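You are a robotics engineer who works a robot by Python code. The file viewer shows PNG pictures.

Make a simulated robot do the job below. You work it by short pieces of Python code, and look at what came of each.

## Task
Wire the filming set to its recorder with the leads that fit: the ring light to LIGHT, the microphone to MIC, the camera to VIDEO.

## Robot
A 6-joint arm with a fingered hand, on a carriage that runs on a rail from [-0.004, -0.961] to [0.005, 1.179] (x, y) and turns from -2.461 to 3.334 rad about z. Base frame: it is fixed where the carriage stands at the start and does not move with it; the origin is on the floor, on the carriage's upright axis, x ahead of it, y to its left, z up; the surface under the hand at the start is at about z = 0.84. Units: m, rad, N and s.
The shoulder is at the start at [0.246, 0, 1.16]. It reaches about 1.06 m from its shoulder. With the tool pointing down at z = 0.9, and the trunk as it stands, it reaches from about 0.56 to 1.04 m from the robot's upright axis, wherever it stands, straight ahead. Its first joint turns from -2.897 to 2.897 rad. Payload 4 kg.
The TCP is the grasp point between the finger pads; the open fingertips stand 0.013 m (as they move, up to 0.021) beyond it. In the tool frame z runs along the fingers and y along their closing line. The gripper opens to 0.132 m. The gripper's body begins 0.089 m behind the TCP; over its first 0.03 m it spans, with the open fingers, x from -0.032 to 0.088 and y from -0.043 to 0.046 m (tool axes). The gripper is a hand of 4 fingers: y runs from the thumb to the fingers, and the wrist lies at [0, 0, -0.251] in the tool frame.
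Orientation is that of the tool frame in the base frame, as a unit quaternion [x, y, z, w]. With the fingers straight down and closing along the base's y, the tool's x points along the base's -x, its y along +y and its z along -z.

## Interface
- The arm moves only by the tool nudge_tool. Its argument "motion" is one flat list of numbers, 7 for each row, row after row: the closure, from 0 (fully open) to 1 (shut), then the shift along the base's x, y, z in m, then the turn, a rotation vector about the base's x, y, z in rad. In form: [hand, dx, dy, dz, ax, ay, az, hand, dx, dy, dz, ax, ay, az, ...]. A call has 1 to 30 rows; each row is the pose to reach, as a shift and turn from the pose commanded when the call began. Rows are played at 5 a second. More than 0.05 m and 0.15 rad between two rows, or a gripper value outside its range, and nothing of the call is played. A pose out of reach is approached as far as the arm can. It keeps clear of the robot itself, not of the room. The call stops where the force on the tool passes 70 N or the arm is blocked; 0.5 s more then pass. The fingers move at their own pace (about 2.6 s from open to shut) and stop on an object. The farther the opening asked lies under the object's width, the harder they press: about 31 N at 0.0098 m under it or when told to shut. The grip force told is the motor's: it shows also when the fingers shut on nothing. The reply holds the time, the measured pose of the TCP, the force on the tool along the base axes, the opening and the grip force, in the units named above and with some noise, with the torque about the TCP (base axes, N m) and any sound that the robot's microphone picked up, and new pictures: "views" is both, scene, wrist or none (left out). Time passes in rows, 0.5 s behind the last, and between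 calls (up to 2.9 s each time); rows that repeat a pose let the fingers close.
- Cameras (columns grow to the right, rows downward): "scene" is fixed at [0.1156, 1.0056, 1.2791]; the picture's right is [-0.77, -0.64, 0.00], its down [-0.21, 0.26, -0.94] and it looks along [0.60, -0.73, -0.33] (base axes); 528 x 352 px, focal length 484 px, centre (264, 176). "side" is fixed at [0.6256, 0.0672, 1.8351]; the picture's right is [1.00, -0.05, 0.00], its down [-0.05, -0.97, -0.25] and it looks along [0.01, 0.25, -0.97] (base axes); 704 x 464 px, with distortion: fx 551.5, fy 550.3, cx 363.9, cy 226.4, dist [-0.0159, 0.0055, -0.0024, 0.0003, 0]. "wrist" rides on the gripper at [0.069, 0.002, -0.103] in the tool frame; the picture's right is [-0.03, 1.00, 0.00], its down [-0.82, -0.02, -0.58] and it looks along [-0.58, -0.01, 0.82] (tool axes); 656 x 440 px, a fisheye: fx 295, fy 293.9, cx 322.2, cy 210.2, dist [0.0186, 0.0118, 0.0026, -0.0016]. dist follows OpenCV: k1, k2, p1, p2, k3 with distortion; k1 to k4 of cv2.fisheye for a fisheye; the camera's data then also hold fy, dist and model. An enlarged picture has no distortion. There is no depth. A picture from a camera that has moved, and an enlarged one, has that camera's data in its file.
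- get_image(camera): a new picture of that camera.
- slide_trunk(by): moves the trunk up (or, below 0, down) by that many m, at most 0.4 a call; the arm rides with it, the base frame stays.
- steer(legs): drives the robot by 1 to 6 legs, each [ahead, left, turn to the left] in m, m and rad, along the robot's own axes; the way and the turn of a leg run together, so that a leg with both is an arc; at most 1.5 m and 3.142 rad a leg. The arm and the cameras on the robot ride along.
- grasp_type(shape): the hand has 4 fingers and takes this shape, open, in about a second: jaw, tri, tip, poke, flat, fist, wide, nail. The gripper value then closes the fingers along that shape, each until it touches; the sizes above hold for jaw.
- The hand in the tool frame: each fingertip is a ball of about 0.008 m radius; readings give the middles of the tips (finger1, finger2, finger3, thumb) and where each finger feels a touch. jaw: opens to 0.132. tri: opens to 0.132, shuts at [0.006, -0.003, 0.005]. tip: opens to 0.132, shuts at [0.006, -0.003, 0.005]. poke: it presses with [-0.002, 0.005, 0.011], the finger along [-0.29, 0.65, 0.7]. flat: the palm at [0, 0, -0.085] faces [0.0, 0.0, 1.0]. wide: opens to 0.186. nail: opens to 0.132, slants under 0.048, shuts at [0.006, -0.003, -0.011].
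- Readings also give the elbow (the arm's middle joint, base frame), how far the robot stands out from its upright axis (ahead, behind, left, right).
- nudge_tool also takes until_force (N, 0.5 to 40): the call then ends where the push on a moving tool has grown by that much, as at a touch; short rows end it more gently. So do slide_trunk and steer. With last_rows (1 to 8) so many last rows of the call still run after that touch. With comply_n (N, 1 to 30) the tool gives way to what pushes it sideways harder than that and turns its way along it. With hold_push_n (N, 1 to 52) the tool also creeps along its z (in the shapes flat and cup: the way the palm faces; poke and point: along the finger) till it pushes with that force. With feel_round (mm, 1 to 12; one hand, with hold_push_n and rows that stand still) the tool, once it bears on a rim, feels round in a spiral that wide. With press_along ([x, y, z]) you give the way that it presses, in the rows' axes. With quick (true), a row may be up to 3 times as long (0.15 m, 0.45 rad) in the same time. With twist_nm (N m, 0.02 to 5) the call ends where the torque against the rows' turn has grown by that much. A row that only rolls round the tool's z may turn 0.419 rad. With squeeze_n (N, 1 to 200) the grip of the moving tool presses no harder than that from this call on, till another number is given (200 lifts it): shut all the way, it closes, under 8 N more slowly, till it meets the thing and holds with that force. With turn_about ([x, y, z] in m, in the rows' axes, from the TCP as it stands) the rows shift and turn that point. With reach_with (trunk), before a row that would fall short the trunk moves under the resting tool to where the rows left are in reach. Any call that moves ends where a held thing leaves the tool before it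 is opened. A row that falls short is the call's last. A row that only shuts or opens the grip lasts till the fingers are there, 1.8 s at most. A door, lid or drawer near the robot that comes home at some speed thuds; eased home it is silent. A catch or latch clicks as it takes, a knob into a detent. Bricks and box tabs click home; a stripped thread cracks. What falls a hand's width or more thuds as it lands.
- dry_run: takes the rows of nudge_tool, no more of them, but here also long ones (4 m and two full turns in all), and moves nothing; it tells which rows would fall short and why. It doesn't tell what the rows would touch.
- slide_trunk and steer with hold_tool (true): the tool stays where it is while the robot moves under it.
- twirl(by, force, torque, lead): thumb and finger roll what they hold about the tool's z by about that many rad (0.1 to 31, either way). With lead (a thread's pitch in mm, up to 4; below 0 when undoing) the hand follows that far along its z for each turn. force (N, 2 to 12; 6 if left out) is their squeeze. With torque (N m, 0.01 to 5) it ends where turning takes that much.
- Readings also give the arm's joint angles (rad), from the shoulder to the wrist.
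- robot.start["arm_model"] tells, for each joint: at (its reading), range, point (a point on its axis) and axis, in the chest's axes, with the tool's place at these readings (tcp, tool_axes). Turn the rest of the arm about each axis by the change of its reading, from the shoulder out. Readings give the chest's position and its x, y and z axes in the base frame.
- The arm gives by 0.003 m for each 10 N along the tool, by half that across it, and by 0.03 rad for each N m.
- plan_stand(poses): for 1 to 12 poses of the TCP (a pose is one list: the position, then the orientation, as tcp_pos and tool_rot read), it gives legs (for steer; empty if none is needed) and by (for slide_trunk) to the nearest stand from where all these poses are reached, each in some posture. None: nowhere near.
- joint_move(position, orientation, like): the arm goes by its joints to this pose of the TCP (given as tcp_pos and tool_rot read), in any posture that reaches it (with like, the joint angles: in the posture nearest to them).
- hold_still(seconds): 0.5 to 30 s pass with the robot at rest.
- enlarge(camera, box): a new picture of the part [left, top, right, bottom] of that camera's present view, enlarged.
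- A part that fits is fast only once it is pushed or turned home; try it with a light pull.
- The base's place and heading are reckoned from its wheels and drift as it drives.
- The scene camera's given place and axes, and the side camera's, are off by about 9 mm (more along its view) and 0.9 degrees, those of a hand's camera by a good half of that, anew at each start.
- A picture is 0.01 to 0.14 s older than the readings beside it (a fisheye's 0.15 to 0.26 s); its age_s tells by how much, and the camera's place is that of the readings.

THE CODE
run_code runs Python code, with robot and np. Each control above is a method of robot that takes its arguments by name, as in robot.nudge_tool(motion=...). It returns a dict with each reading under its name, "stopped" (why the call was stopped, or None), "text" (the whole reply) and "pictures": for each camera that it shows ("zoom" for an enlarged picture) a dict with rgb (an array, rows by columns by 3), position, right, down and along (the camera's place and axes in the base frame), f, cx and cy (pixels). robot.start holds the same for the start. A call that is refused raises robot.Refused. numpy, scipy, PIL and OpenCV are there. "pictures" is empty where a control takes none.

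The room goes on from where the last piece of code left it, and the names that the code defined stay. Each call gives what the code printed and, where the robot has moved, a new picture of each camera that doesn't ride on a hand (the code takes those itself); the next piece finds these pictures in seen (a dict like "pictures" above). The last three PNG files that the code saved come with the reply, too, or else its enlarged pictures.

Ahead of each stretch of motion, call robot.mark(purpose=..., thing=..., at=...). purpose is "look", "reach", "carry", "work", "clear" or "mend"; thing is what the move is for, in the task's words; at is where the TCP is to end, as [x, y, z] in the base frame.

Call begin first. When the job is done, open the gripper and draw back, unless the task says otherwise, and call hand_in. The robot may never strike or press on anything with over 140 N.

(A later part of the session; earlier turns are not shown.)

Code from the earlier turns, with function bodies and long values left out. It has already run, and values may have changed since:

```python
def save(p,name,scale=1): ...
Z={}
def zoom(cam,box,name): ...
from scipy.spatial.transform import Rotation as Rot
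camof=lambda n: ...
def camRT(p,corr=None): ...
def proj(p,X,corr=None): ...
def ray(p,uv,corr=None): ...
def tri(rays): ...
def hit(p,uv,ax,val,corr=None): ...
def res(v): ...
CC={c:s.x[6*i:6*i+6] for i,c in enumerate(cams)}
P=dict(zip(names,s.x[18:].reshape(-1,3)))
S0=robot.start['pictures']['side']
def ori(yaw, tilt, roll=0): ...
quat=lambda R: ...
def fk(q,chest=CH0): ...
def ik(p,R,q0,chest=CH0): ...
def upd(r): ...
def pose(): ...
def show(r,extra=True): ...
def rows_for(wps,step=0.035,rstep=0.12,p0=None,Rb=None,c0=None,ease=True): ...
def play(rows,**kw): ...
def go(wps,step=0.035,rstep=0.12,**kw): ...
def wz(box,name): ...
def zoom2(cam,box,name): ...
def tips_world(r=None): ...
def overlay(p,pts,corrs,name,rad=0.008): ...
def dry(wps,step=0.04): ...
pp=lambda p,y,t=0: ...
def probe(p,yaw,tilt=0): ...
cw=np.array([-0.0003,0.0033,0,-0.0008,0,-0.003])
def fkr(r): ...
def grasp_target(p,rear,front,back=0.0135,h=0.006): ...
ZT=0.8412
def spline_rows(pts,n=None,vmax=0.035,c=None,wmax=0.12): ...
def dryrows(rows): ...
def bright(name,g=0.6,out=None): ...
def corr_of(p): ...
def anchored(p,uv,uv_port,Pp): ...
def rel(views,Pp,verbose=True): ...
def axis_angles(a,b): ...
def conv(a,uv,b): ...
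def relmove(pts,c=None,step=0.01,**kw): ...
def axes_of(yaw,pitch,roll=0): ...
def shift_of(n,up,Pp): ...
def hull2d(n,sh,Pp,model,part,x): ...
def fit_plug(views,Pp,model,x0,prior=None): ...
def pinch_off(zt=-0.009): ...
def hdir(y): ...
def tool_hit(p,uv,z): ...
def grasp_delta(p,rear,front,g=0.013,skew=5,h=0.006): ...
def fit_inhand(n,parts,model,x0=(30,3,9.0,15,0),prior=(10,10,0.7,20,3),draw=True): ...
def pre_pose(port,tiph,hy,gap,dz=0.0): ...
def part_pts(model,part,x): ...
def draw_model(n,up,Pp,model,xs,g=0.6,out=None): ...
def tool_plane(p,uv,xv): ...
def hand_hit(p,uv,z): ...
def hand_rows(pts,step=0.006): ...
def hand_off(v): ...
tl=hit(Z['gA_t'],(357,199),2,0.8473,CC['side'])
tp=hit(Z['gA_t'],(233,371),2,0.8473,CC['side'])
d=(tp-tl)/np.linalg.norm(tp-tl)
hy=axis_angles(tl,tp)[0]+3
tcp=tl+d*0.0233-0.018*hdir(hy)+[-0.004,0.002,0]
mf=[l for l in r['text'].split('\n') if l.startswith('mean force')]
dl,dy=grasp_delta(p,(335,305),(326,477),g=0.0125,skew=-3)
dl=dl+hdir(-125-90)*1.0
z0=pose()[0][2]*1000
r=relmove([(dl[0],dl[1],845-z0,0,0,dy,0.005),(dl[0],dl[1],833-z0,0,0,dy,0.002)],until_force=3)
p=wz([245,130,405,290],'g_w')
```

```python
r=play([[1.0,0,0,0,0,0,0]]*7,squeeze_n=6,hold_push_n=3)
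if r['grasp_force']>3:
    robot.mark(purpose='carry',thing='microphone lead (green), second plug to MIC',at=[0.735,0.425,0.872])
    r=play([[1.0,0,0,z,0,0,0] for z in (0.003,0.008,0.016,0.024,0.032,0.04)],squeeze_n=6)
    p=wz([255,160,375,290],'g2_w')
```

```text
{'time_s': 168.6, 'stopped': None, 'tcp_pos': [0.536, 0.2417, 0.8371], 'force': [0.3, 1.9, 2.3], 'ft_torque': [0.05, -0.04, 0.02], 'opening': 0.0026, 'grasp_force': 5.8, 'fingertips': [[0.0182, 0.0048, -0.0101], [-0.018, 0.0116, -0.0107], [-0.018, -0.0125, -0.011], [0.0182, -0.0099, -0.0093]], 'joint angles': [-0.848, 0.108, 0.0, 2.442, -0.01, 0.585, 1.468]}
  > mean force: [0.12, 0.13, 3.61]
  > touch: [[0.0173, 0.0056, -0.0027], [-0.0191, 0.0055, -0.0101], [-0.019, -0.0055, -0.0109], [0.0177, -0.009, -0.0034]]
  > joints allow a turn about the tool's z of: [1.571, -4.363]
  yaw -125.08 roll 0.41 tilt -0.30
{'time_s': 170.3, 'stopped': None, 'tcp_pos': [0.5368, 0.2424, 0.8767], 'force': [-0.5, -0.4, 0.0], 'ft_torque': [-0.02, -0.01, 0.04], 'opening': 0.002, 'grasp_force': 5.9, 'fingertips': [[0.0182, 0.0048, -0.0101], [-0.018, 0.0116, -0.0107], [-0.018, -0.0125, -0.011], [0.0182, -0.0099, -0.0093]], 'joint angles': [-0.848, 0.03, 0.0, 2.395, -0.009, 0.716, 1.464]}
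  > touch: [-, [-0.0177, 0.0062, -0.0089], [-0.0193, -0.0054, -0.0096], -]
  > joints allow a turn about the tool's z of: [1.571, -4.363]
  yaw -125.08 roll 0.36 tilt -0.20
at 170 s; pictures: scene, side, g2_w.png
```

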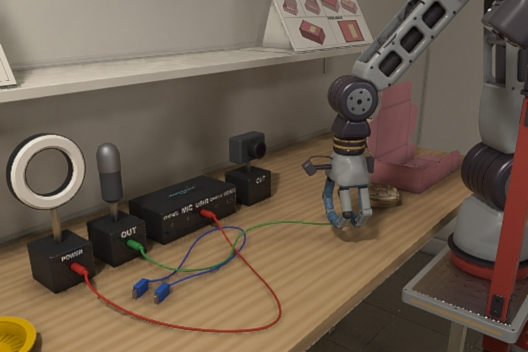

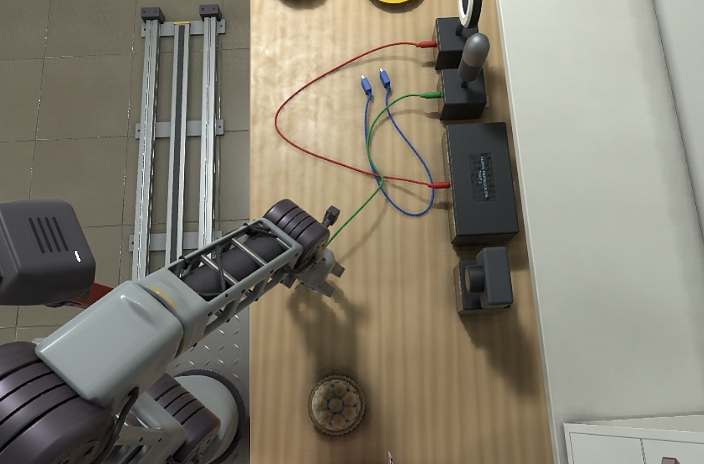

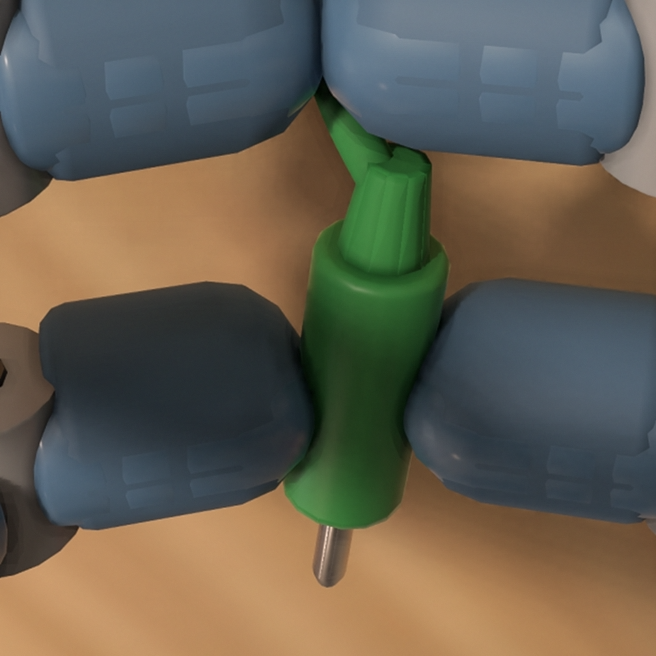

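```python
xh,tiph=fit_inhand('g2_w',dict(body=[(315,245),(304,320),(449,262),(443,295),(335,223),(285,486),(305,516),(345,529),(385,519),(402,497),(408,462)],pin=[(318,540),(350,540),(328,587),(313,568),(346,570)],relief=[(369,167),(432,170)]),'green',x0=(30,-1,9,-7,0))
Hn=Rot.from_euler('x',-17,degrees=True).as_matrix()@axes_of(xh[3],min(xh[4],0)*0.7).T
e=Rot.from_matrix(Hn).as_euler('ZXY',degrees=True); eul=(e[0],-e[2],e[1]); print(eul)
T=P['MIC']+[0.000,0.003,0]+[-0.012,0,0]-Hn@tiph/1000; print(T)
rows=spline_rows([(0.56,0.29,0.94,-90,0,0,1),(0.61,0.38,0.975,-35,0,-4,1),(0.68,0.435,0.93,0,0,-14,1),(T[0]-0.012,T[1]+0.002,T[2]+0.008,*eul,1),(T[0]-0.004,T[1],T[2]+0.0005,*eul,1),(T[0],T[1],T[2],*eul,1)],vmax=0.026,n=28)
rows+=[rows[-1]]*2; print(len(rows))
if abs(xh[3]+7)<4 and dryrows(rows):
    r=play(rows); print(fkr(r)[0])
    p=wz([275,220,365,310],'q_w'); bright('q_w')
    uv=proj(S0,P['MIC']+[-0.02,0,0],CC['side']); zoom2('side',[uv[0]-36,uv[1]-18,uv[0]+24,uv[1]+22],'q_t')
    zoom2('scene',[150,180,255,250],'s')
```

```text
in hand: front [30.4 -3.6  7.9] angles [-8.9 -0.2] tip [43.6 -5.7  7.9] res [-0.8 -0.7 -0.1 -2.1  2.5 -1.8  1.1  1.2 -0.3 -1.3 -2.7 -0.4  0.1 -0.6  0.1  1.5 -8.5 -0.6  0.1 -0.4 -2.3 -0.1 -0.1]
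(np.float64(9.332934233228507), np.float64(-2.553985271928001), np.float64(-16.813451158404643))
[0.7346 0.4242 0.8722]
30
every row is in reach
{'time_s': 176.5, 'stopped': None, 'tcp_pos': [0.7345, 0.4235, 0.8704], 'force': [-0.2, -0.2, 0.4], 'ft_torque': [0.02, 0.02, 0.01], 'opening': 0.0019, 'grasp_force': 5.3, 'fingertips': [[0.0182, 0.0048, -0.0101], [-0.018, 0.0116, -0.0107], [-0.018, -0.0125, -0.011], [0.0182, -0.0099, -0.0093]], 'joint angles': [-0.881, 0.696, 0.0, 1.388, -0.202, 1.285, -0.77]}
  > mean force: [0.35, 0.42, 0.26]
  > touch: [-, [-0.018, 0.0056, -0.01], [-0.0188, -0.0069, -0.0101], -]
  > joints allow a turn about the tool's z of: [3.665, -2.094]
  yaw 9.23 roll -16.69 tilt -2.05
[0.7335 0.4231 0.8708]
at 177 s; pictures: scene, side, q_w.png, q_t.png, s.png
```

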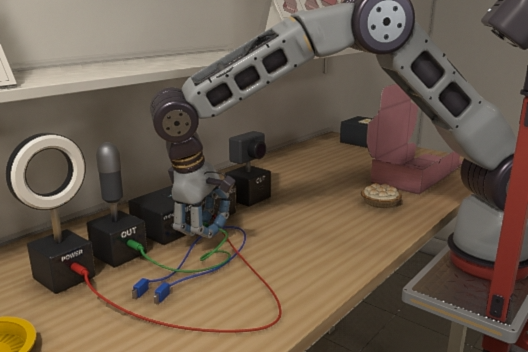

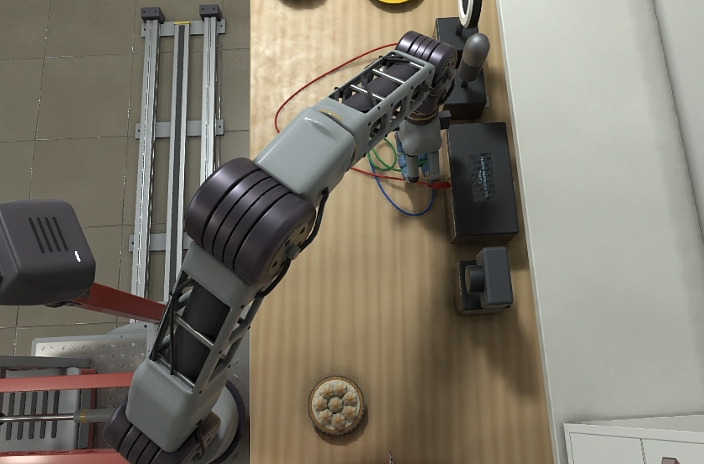

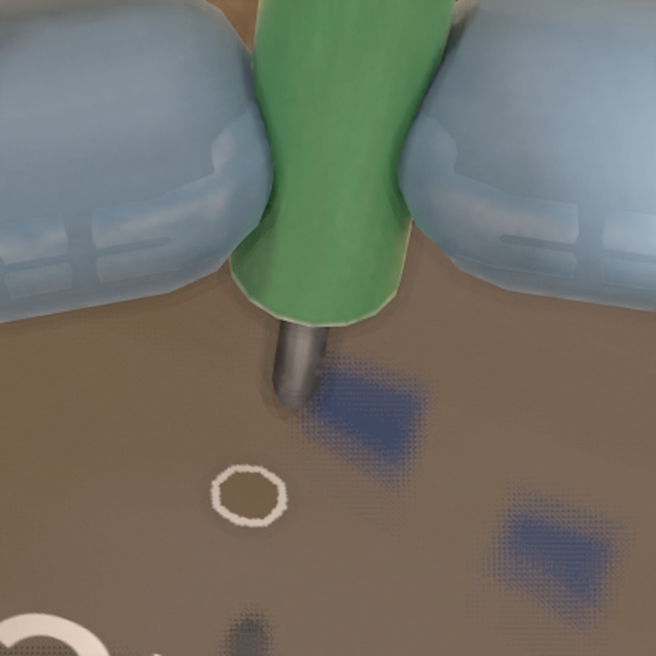

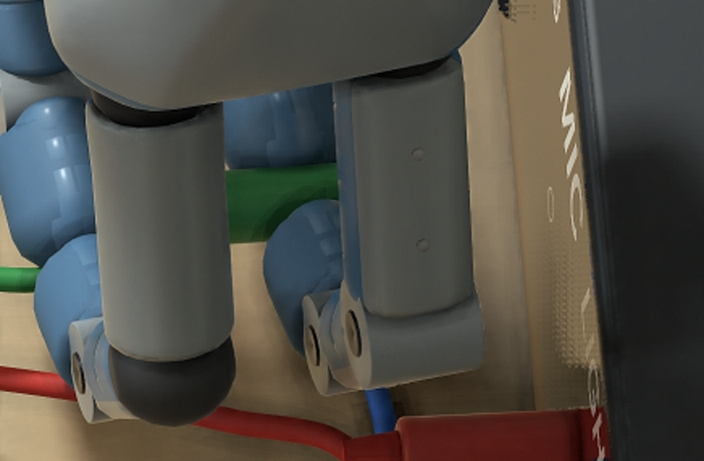

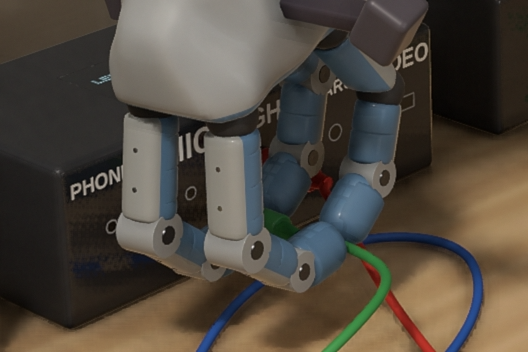

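```python
V={'q_w':((249,495.5),dict(body=[(258,10),(253,60),(454,10),(231,258),(245,298),(313,325),(370,316),(397,291),(410,235)],pin=[(279,335),(327,340),(292,410),(274,385),(319,385)],m_pin=[(249,613),(229,645),(270,645)])),
   'q_t':((550,205),dict(body=[(235,170),(325,165),(240,243)]))}
x,tip=fit_plug(V,P['MIC'],'green',[-26,0,0,0,0],prior=[10,10,10,10,3])
for n in V: draw_model(n,V[n][0],P['MIC'],'green',[x])
```

```text
front [-26.02   2.14   1.15] angles [ 0.55 -0.32] TIP [-12.62   2.27   1.07] res px [ 0.5 -0.7 -0.2 -2.5  2.3 -1.1 -0.5 -0.1 -0.1  1.9  1.   0.4 -0.6  0.6  0.1  1.  -0.3  0.3 -0.  -0.8 -0.   0.3  0.2  0.1 -0.2]
at 177 s; pictures: q_w_o.png, q_t_o.png
```

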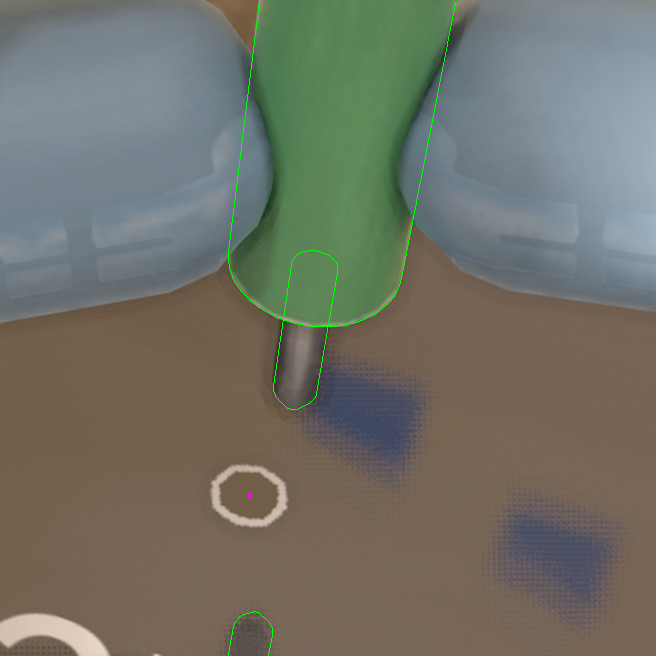

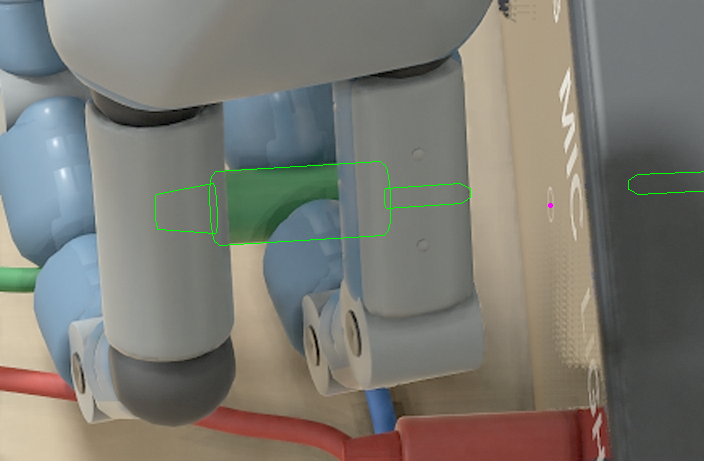

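```python
robot.mark(purpose='work',thing='microphone lead (green), second plug into MIC',at=[0.762,0.423,0.87])
r=relmove([(7,-2.3,-1.1,0,0,0,0.0025),(9.3,-2.3,-1.1,0,0,0,0.0013),(9.3,-2.3,-1.1),(9.3,-2.3,-1.1)])
p=wz([280,245,350,315],'q_w'); bright('q_w')
```

```text
{'time_s': 178.0, 'stopped': None, 'tcp_pos': [0.7442, 0.4203, 0.8714], 'force': [0.1, -0.5, -0.4], 'ft_torque': [-0.02, 0.03, 0.01], 'opening': 0.0019, 'grasp_force': 5.7, 'fingertips': [[0.0182, 0.0048, -0.0101], [-0.018, 0.0116, -0.0107], [-0.018, -0.0125, -0.011], [0.0182, -0.0099, -0.0093]], 'joint angles': [-0.867, 0.71, 0.0, 1.361, -0.204, 1.302, -0.787]}
  > mean force: [-0.33, -0.23, 0.04]
  > touch: [-, [-0.0189, 0.0068, -0.0102], [-0.0188, -0.0056, -0.0104], -]
  > joints allow a turn about the tool's z of: [3.665, -2.094]
  yaw 9.28 roll -17.01 tilt -2.32
fk [0.7433 0.4206 0.8714]
at 178 s; pictures: scene, side, q_w.png
```

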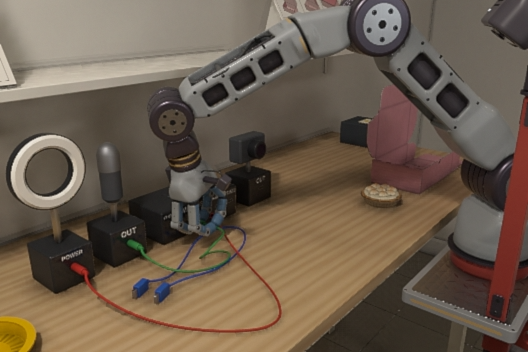

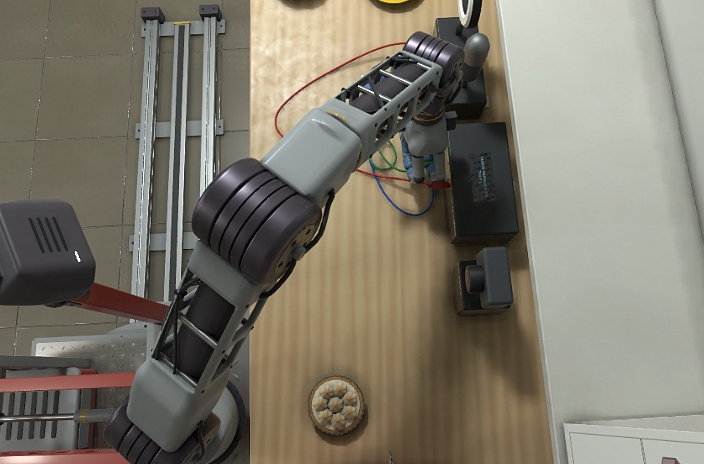

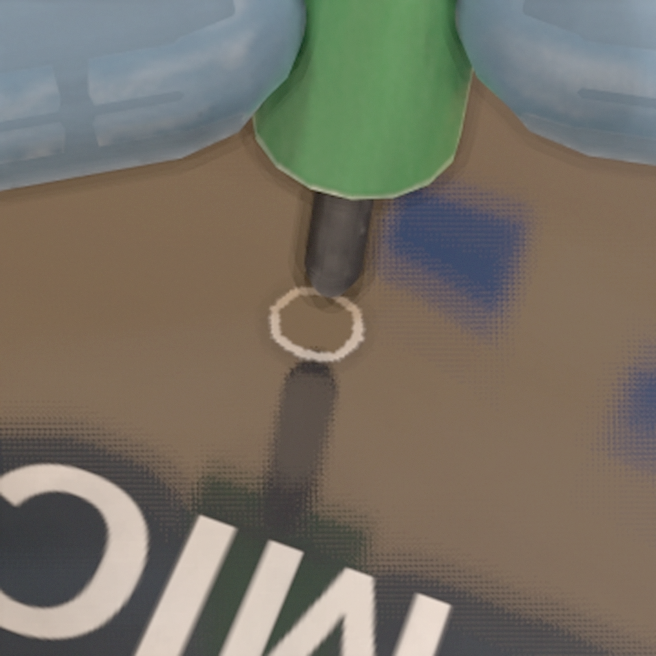

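```python
r=relmove([(10,-0.2,-0.3,0,0,0,0.0013)],until_force=3.5)
p=wz([275,220,365,310],'q_w'); bright('q_w')
zoom2('scene',[170,190,245,240],'s')
```

```text
{'time_s': 180.3, 'stopped': "stopped in row 8: the force on the tool changed by as much as was asked; the commanded pose now lies on the row's line, as far along as the tool got", 'tcp_pos': [0.752, 0.4204, 0.8696], 'force': [-1.4, -0.6, -0.5], 'ft_torque': [-0.01, -0.01, 0.0], 'opening': 0.0016, 'grasp_force': 5.5, 'fingertips': [[0.0182, 0.0048, -0.0101], [-0.018, 0.0116, -0.0107], [-0.018, -0.0125, -0.011], [0.0182, -0.0099, -0.0093]], 'joint angles': [-0.859, 0.724, 0.0, 1.337, -0.206, 1.309, -0.798]}
  > touch: [-, [-0.0185, 0.0054, -0.01], [-0.0192, -0.0056, -0.0113], -]
  > joints allow a turn about the tool's z of: [3.665, -2.094]
  > stopped in row 8: the force on the tool changed by as much as was asked; the commanded pose now lies on the row's line, as far along as the tool got
  yaw 9.28 roll -17.01 tilt -2.32
fk [0.7511 0.4215 0.8706]
at 180 s; pictures: scene, side, q_w.png, s.png
```

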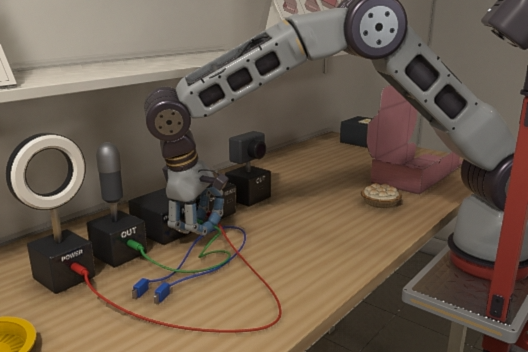

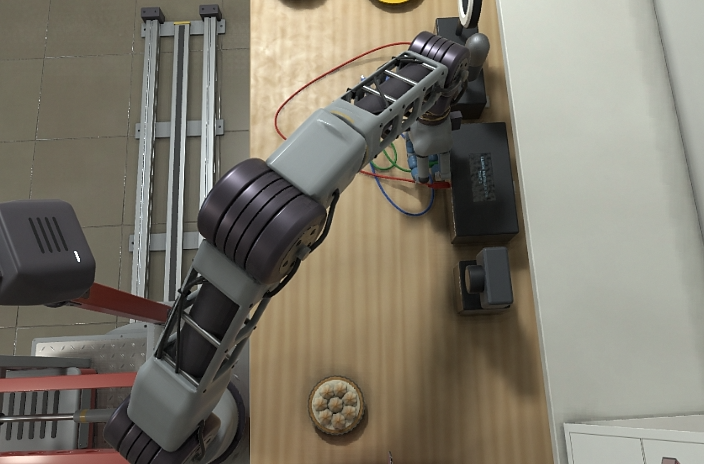

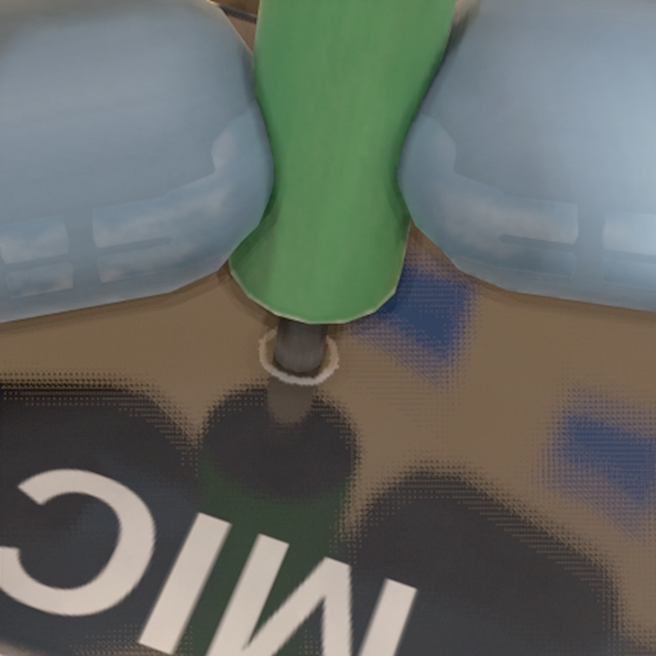

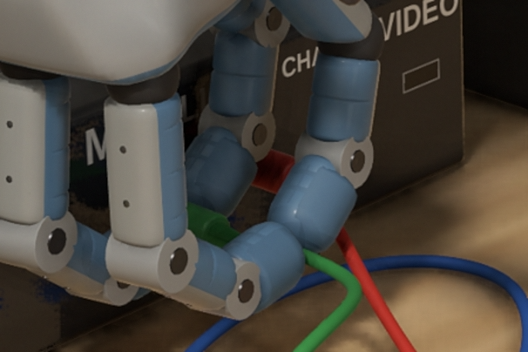

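```python
u=np.array([0,np.sin(np.radians(17)),np.cos(np.radians(17))])
q=(3.5,-1.5,0.3,*(-6*u))
r=relmove([(*q,0.0009)],until_force=8,squeeze_n=8,turn_about=pinch_off())
if r['stopped'] is None and abs(r['force'][1])<5:
    q=(8.5,0.4,-0.2,*(-1.5*u))
    r=relmove([(*q,0.001),q],until_force=11,squeeze_n=18,turn_about=pinch_off())
p=wz([265,200,365,300],'q_w'); bright('q_w')
zoom2('scene',[170,190,245,240],'s')
```

```text
{'time_s': 181.7, 'stopped': None, 'tcp_pos': [0.7555, 0.4216, 0.8707], 'force': [-3.9, 2.2, -1.1], 'ft_torque': [-0.02, -0.03, 0.13], 'opening': 0.0015, 'grasp_force': 7.7, 'fingertips': [[0.0182, 0.0048, -0.0101], [-0.0189, 0.0116, -0.0104], [-0.0184, -0.0108, -0.0124], [0.0182, -0.0099, -0.0093]], 'joint angles': [-0.853, 0.73, 0.0, 1.325, -0.202, 1.314, -0.702]}
  > touch: [-, [-0.0177, 0.0068, -0.0104], [-0.0194, -0.0046, -0.0109], -]
  > joints allow a turn about the tool's z of: [3.665, -2.269]
  yaw 3.35 roll -17.00 tilt -0.73
fk [0.7547 0.4219 0.8706]
{'time_s': 183.8, 'stopped': None, 'tcp_pos': [0.7609, 0.423, 0.8703], 'force': [-9.3, 0.6, 0.4], 'ft_torque': [0.0, -0.06, 0.07], 'opening': 0.0007, 'grasp_force': 18.1, 'fingertips': [[0.0182, 0.0035, -0.0088], [-0.0185, 0.0117, -0.0123], [-0.018, -0.0105, -0.0117], [0.0189, -0.0091, -0.0099]], 'joint angles': [-0.85, 0.742, 0.0, 1.304, -0.209, 1.321, -0.679]}
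  > touch: [-, [-0.0172, 0.0069, -0.0103], [-0.0187, -0.0056, -0.0091], -]
  > joints allow a turn about the tool's z of: [3.665, -2.269]
  > heard: snap
  yaw 1.62 roll -17.14 tilt -0.01
fk [0.7608 0.423  0.8703]
at 184 s; pictures: scene, side, q_w.png, s.png
```

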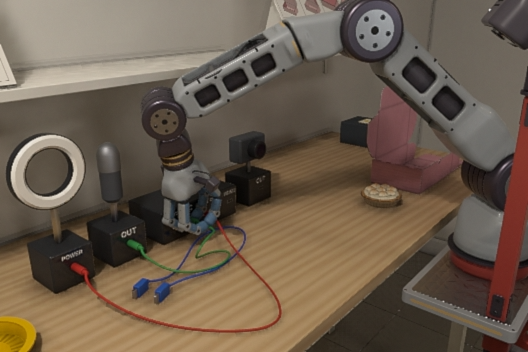

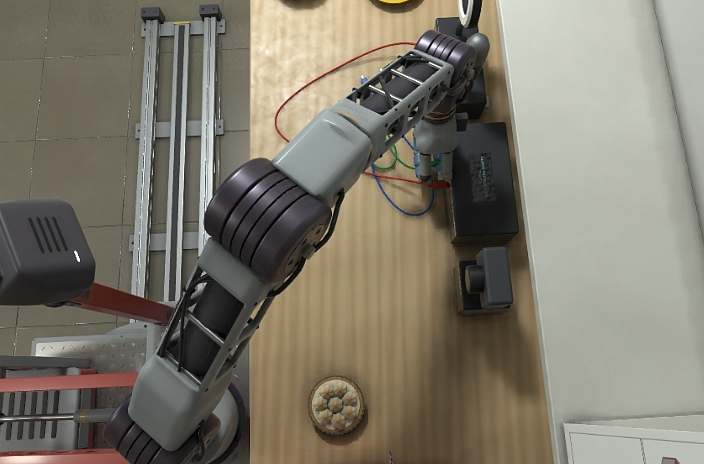

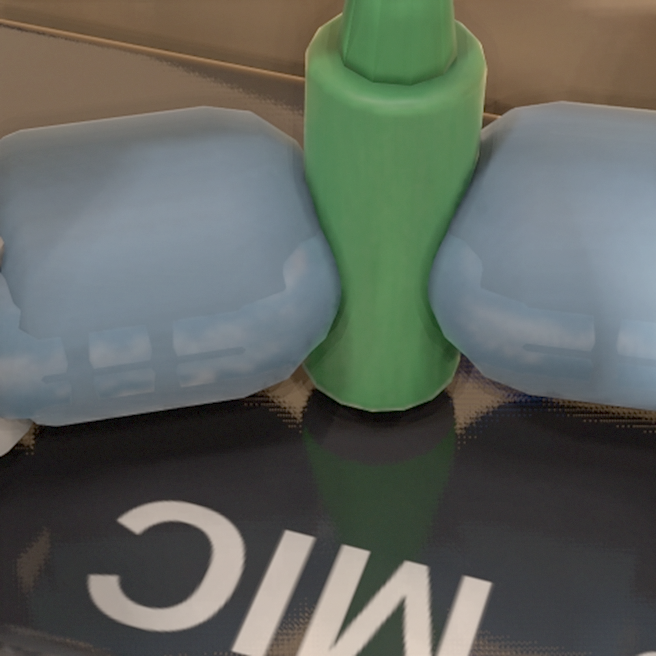

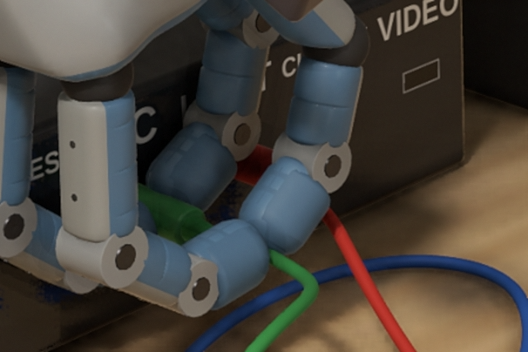

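```python
r=relmove([(2,0,0,0,0,0,0.001),(2,0,0),(2,0,0)],until_force=8)
p=wz([265,200,365,300],'q_w'); bright('q_w')
```

```text
{'time_s': 184.8, 'stopped': None, 'tcp_pos': [0.7624, 0.4223, 0.8704], 'force': [-12.1, 0.2, -0.2], 'ft_torque': [-0.01, -0.09, 0.12], 'opening': 0.0006, 'grasp_force': 17.7, 'fingertips': [[0.0182, 0.0035, -0.0088], [-0.0185, 0.0117, -0.0123], [-0.018, -0.0105, -0.0117], [0.0189, -0.0091, -0.0099]], 'joint angles': [-0.848, 0.745, 0.0, 1.3, -0.209, 1.325, -0.681]}
  > mean force: [-13.06, 0.59, -0.08]
  > touch: [-, [-0.0175, 0.0071, -0.0102], [-0.0193, -0.0048, -0.009], -]
  > joints allow a turn about the tool's z of: [3.665, -2.269]
  yaw 1.76 roll -17.13 tilt -0.15
fk [0.7617 0.4224 0.87  ]
at 185 s; pictures: scene, side, q_w.png
```

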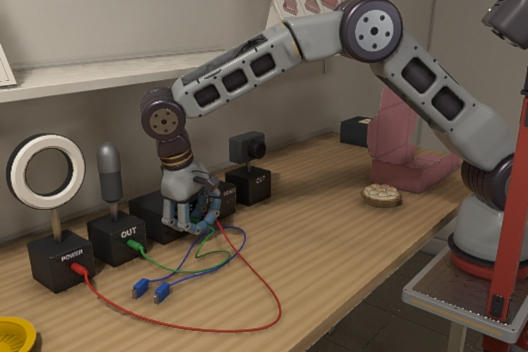

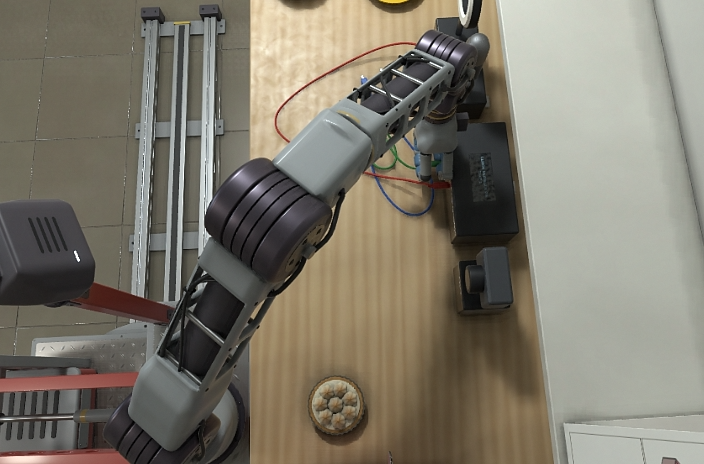

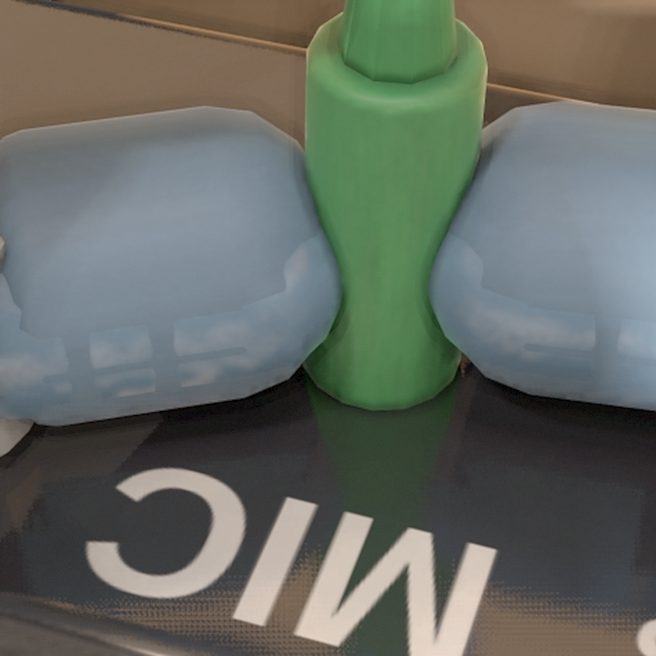

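```python
r=relmove([(-6.8,0,0,0,0,0,0.0014),(-6.8,0,0),(-6.8,0,0)])
p=wz([265,200,365,300],'q_w'); bright('q_w')
```

```text
{'time_s': 186.3, 'stopped': None, 'tcp_pos': [0.7598, 0.4216, 0.8698], 'force': [3.7, 3.2, 0.3], 'ft_torque': [-0.03, 0.06, 0.11], 'opening': 0.0006, 'grasp_force': 18.3, 'fingertips': [[0.0182, 0.0035, -0.0088], [-0.0185, 0.0117, -0.0123], [-0.018, -0.0092, -0.0118], [0.0189, -0.0091, -0.0099]], 'joint angles': [-0.85, 0.738, 0.0, 1.309, -0.209, 1.318, -0.679]}
  > mean force: [3.93, 1.96, 0.6]
  > touch: [-, [-0.0182, 0.0075, -0.0103], [-0.0191, -0.0045, -0.009], -]
  > joints allow a turn about the tool's z of: [3.665, -2.269]
  yaw 1.74 roll -16.91 tilt -0.03
fk [0.7606 0.4224 0.8709]
at 186 s; pictures: scene, side, q_w.png
```

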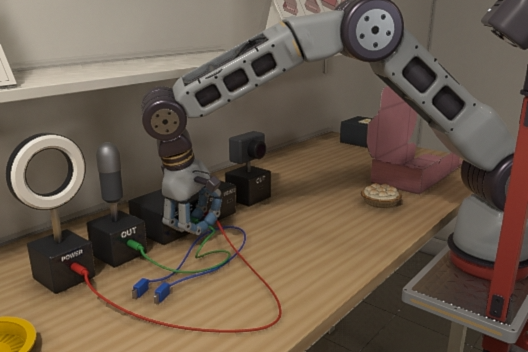

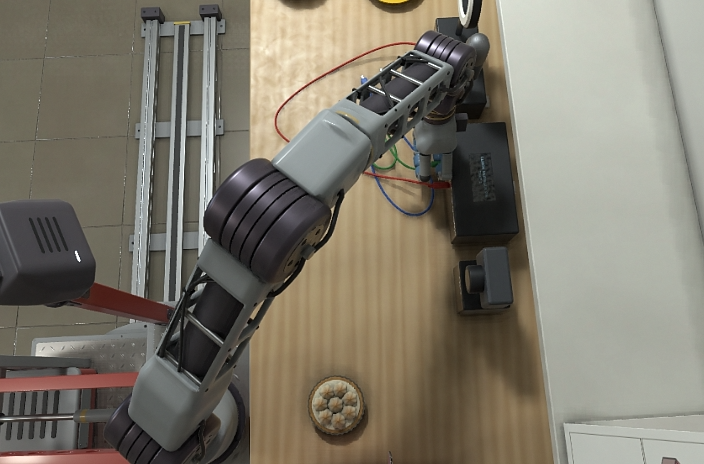

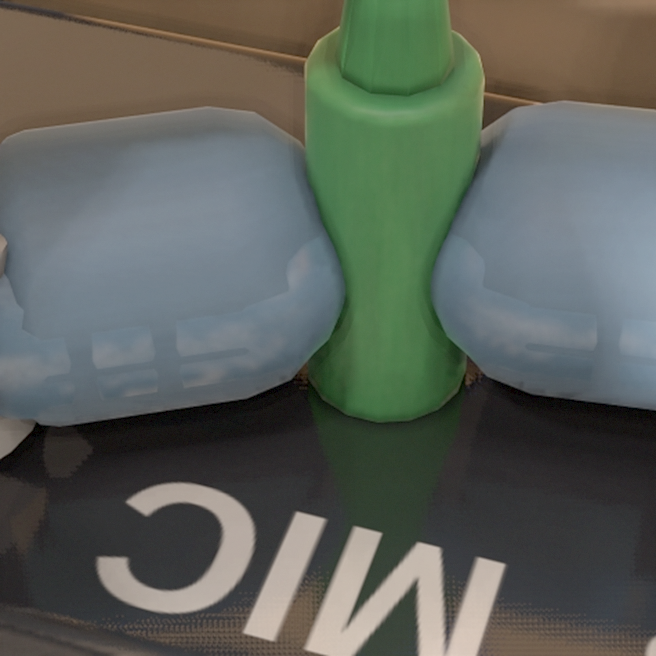

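```python
robot.mark(purpose='clear',thing='microphone lead (green), second plug',at=[0.68,0.43,0.945])
r=play([[0.84,0.001,0.0005,0,0,0,0]]*3)
p0,_=pose()
rows=spline_rows([(p0[0]-0.005,p0[1]+0.008,0.897,2,0,-17,0.82),(0.72,0.435,0.935,15,0,-9,0.7),(0.665,0.435,0.95,60,0,0,0.55)],vmax=0.028)
if r['opening']>0.016 and dryrows(rows):
    r=play(rows)
    robot.mark(purpose='reach',thing='camera lead (blue): tip the first plug onto its flat side',at=[0.64,0.57,0.865])
    zoom2('scene',[110,190,300,316],'s')
    r=upd(robot.steer(legs=[[0,0.15,0]])); show(r); print(r['chest position'])
    r=robot.get_image(camera='wrist'); W=r['pictures']['wrist']; W['tcp']=pose(); W['cam']='wrist'; save(W,'w.png',1.5)
```

```text
{'time_s': 187.4, 'stopped': None, 'tcp_pos': [0.7601, 0.42, 0.8699], 'force': [0.0, -0.2, 0.4], 'ft_torque': [0.0, 0.03, -0.04], 'opening': 0.0209, 'grasp_force': 0.1, 'fingertips': [[0.0175, 0.0191, -0.0111], [-0.0185, 0.0206, -0.0108], [-0.0178, -0.0185, -0.0109], [0.0192, -0.0198, -0.0108]], 'joint angles': [-0.85, 0.738, 0.0, 1.311, -0.208, 1.319, -0.677]}
  > mean force: [0.35, 0.53, 0.11]
  > joints allow a turn about the tool's z of: [3.665, -2.269]
  yaw 1.62 roll -17.02 tilt -0.01
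every row is in reach
{'time_s': 190.5, 'stopped': None, 'tcp_pos': [0.6648, 0.4377, 0.9512], 'force': [-0.3, 1.5, 0.7], 'ft_torque': [0.01, -0.01, 0.02], 'opening': 0.0588, 'grasp_force': 0.1, 'fingertips': [[0.0178, 0.0385, -0.0025], [-0.0185, 0.038, -0.0027], [-0.0179, -0.0385, -0.0032], [0.0182, -0.0379, -0.0032]], 'joint angles': [-0.909, 0.419, 0.0, 1.613, -0.005, 1.108, -1.707]}
  > joints allow a turn about the tool's z of: [4.712, -1.222]
  yaw 59.75 roll -0.26 tilt -0.01
{'time_s': 192.0, 'stopped': None, 'tcp_pos': [0.6647, 0.5859, 0.9503], 'force': [-0.1, 0.4, 0.0], 'ft_torque': [0.01, -0.04, 0.0], 'opening': 0.059, 'grasp_force': 0.1, 'fingertips': [[0.0178, 0.0385, -0.0025], [-0.0185, 0.038, -0.0027], [-0.0179, -0.0385, -0.0032], [0.0182, -0.0379, -0.0032]], 'joint angles': [-0.909, 0.419, 0.0, 1.613, -0.005, 1.11, -1.705]}
  yaw 59.75 roll -0.26 tilt -0.01
[0.3166, 0.1426, 0.9608]
at 192 s; pictures: scene, side, s.png, w.png
```

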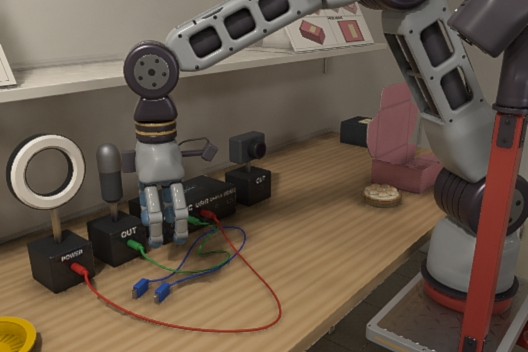

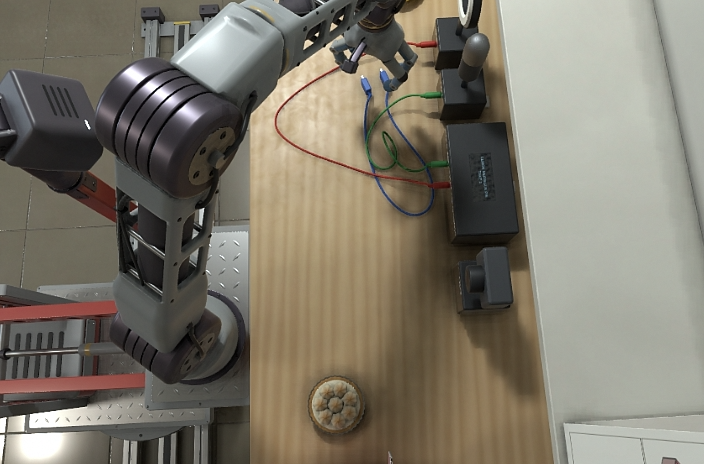

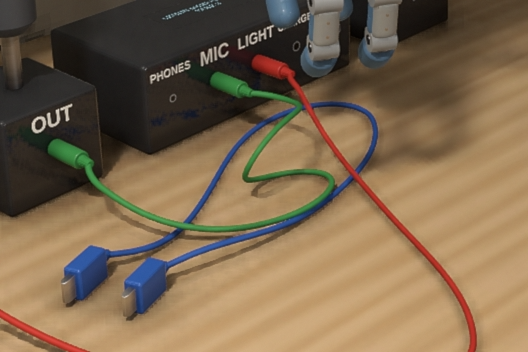

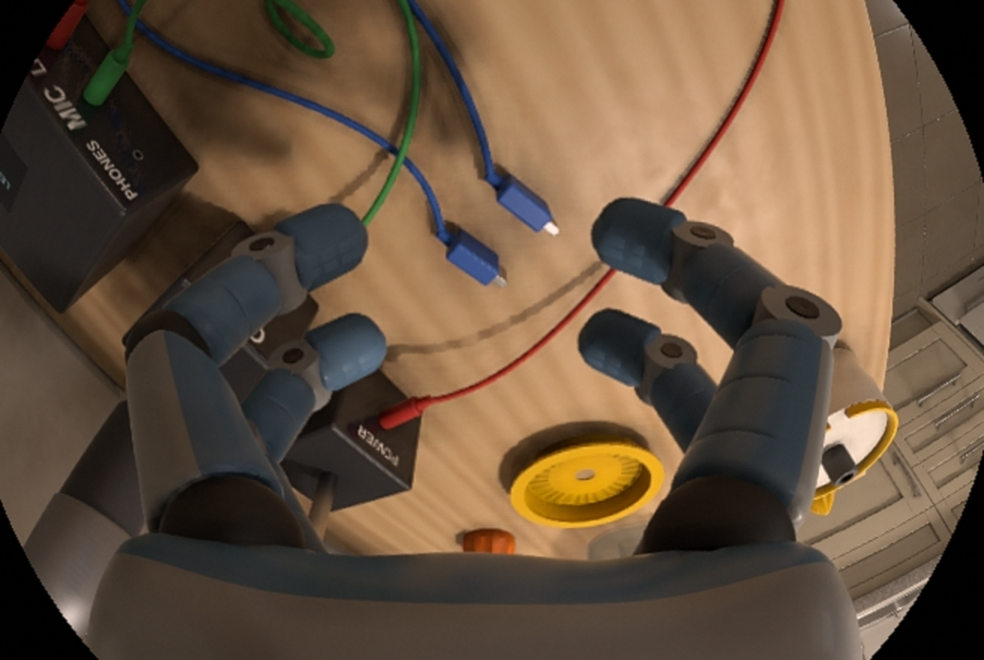

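```python
p=wz([285,105,385,205],'b_w')
zoom2('side',[345,55,411,110],'b_t')
for nm,uv in dict(a=(284.5,132),b=(329,117),c=(329,144),d=(284,161)).items(): print(nm,(1000*(hit(Z['video_s'],uv,0,P['VIDEO'][0],CC['scene'])-P['VIDEO'])).round(1))
```

```text
a [0.  7.8 4.3]
b [ 0.  -8.2  3.3]
c [ 0.  -8.  -3.9]
d [ 0.   8.3 -3.3]
at 192 s; pictures: b_w.png, b_t.png
```

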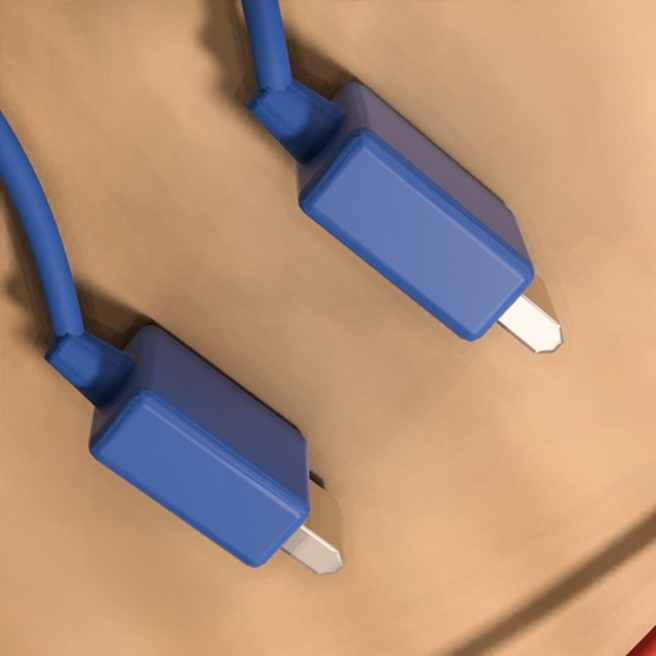

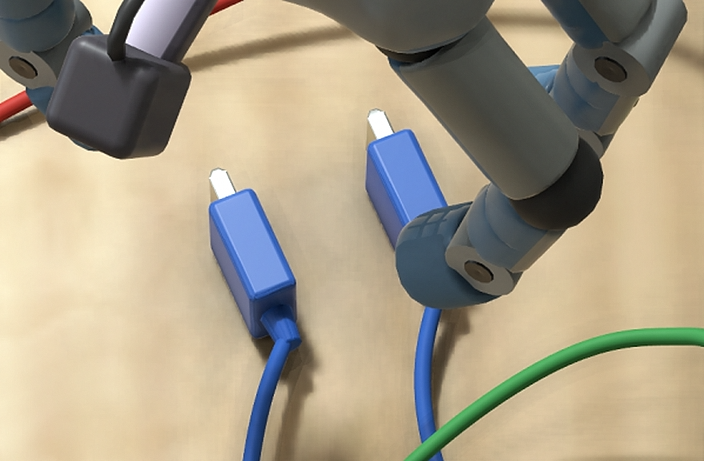

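```python
p=Z['b_w']
b=hit(p,(355,82),2,ZT,cw); t,d=ray(p,(359,130),cw); s=np.linalg.lstsq(d[:2,None],(b-t)[:2],rcond=None)[0][0]; print('top corner',t+d*s,b)
for hh in (0.020,):
    A=np.array([hit(p,uv,2,ZT+hh,cw) for uv in [(299,205),(359,130),(535,275),(474,341)]]); B=np.array([hit(p,uv,2,ZT+hh,cw) for uv in [(89,450),(144,390),(311,512),(256,568)]])
    for Q in (A,B):
        ra=(Q[0]+Q[1])/2; fr=(Q[2]+Q[3])/2; print(Q.mean(0),axis_angles(ra,fr),1000*np.linalg.norm(Q[0]-Q[1]))
print('tongue tip',hit(p,(555,345),2,ZT+.017,cw),'tail',hit(p,(268,98),2,ZT+.010,cw))
print('side view A',np.mean([hit(Z['b_t'],uv,2,ZT+.02,CC['side']) for uv in [(209,205),(252,188),(296,283),(252,300)]],0))
for uv in [(411,40),(414,110),(395,170),(368,222)]: print('green',hit(W,np.array(uv)/1.5,2,ZT+.012,cw))
for uv in [(745,100),(668,203),(610,275),(540,345)]: print('red',hit(W,np.array(uv)/1.5,2,ZT+.006,cw))
```

```text
top corner [0.6542 0.5924 0.8581] [0.6539 0.5925 0.8412]
[0.6542 0.6056 0.8612] (np.float64(109.84640296806678), np.float64(0.0), np.float64(26.077460382580565)) 10.43086249653679
[0.6912 0.6187 0.8612] (np.float64(108.99216084229106), np.float64(0.0), np.float64(25.852099022455583)) 10.454831895453447
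tongue tip [0.6471 0.6264 0.8582] tail [0.6619 0.5861 0.8512]
side view A [0.6544 0.603  0.8612]
green [0.6564 0.513  0.8532]
green [0.6732 0.5401 0.8532]
green [0.6973 0.5587 0.8532]
green [0.7252 0.5729 0.8532]
red [0.5289 0.6117 0.8472]
red [0.5885 0.6447 0.8472]
red [0.6338 0.6691 0.8472]
red [0.6904 0.6929 0.8472]
at 192 s; pictures: none, as the robot has not moved
```

```python
bc=np.array([0.6542,0.6050,0]); by=109.5; f_=hdir(by); l_=hdir(by+90)
def bp(ah,le,z): q=bc+f_*ah/1000+l_*le/1000; return (q[0],q[1],z)
rows=spline_rows([(*bp(-18,22,0.90),100,0,0,0.5),(*bp(-18,22,0.872),by,0,0,0.5)],vmax=0.02)
if dryrows(rows):
    r=play(rows)
    r=go([(bp(-18,22.5,0.8612),ori(by,0),0.5,0.005),(bp(-18,43,0.8612),ori(by,0),0.5,0.003),(bp(-18,43,0.8612),ori(by,0),0.5),(bp(-18,43,0.8612),ori(by,0),0.5)],until_force=4)
    r=robot.get_image(camera='wrist'); W=r['pictures']['wrist']; W['tcp']=pose(); W['cam']='wrist'; save(W,'w.png',1.5)
    zoom2('scene',[120,245,240,325],'s')
```

```text
every row is in reach
{'time_s': 194.7, 'stopped': None, 'tcp_pos': [0.6407, 0.5829, 0.8689], 'force': [-0.5, -0.1, -0.6], 'ft_torque': [0.0, -0.03, -0.02], 'opening': 0.0661, 'grasp_force': 0.1, 'fingertips': [[0.018, 0.0409, 0.0006], [-0.0178, 0.041, 0.0021], [-0.0181, -0.0419, 0.0022], [0.0198, -0.0406, 0.002]], 'joint angles': [-0.939, 0.464, 0.0, 1.773, -0.003, 0.906, -2.545]}
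  > joints allow a turn about the tool's z of: [5.411, -0.349]
  yaw 109.54 roll -0.13 tilt -0.19
{'time_s': 197.0, 'stopped': None, 'tcp_pos': [0.6198, 0.5718, 0.865], 'force': [0.3, -0.4, 0.4], 'ft_torque': [-0.02, -0.02, -0.01], 'opening': 0.0661, 'grasp_force': 0.0, 'fingertips': [[0.018, 0.0409, 0.0006], [-0.0178, 0.041, 0.0021], [-0.0181, -0.0419, 0.0022], [0.0198, -0.0406, 0.002]], 'joint angles': [-0.956, 0.429, 0.0, 1.852, 0.007, 0.859, -2.532]}
  > mean force: [-0.22, 0.03, 0.34]
  > joints allow a turn about the tool's z of: [5.411, -0.349]
  yaw 109.54 roll 0.20 tilt 0.28
at 197 s; pictures: scene, side, w.png, s.png
```

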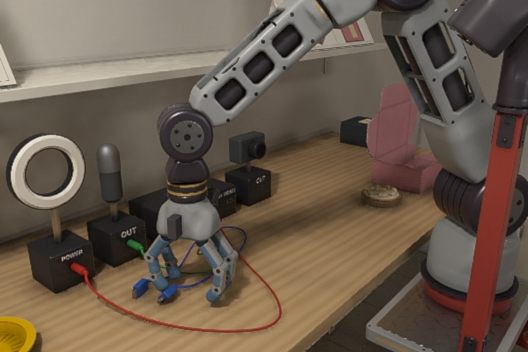

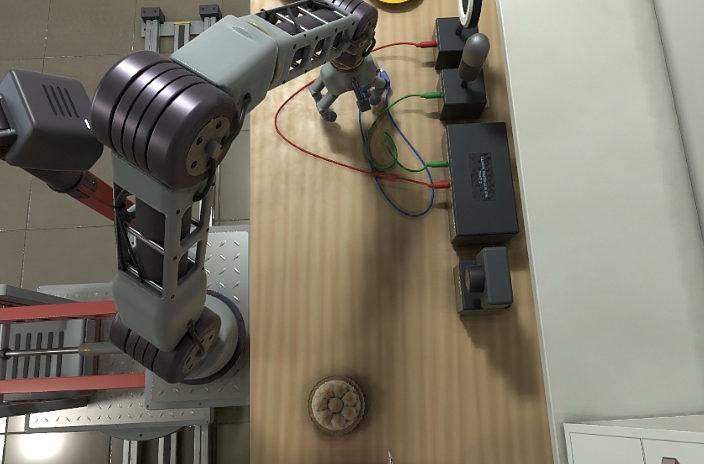

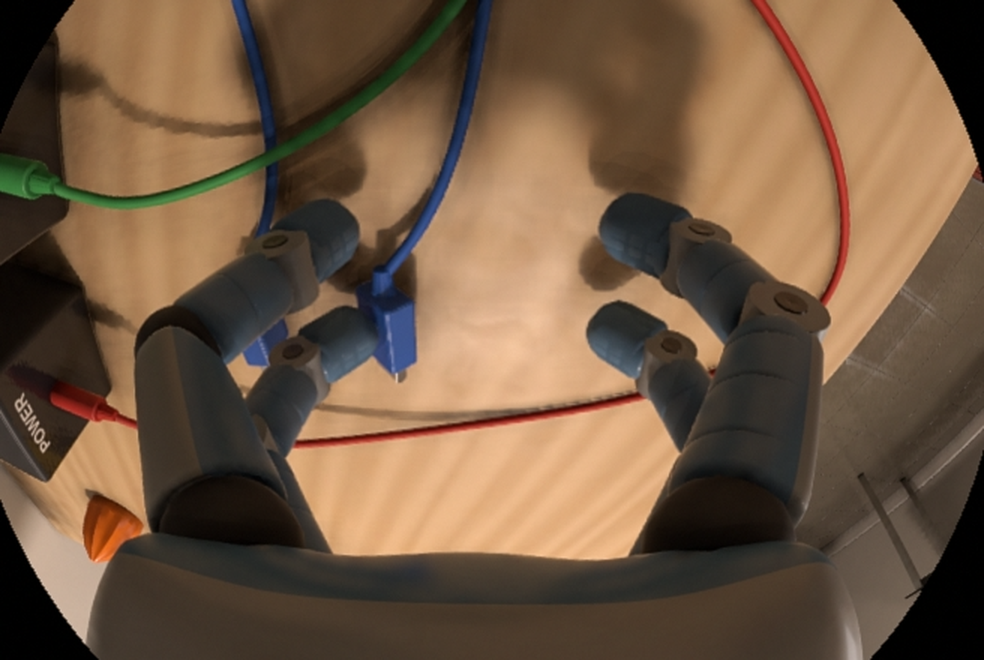

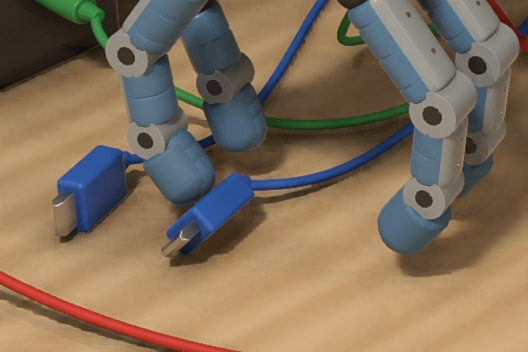

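```python
p=wz([205,160,315,270],'b_w'); bright('b_w',0.7)
zoom2('scene',[145,272,199,308],'s')
```

```text
at 197 s; pictures: b_w.png, s.png
```

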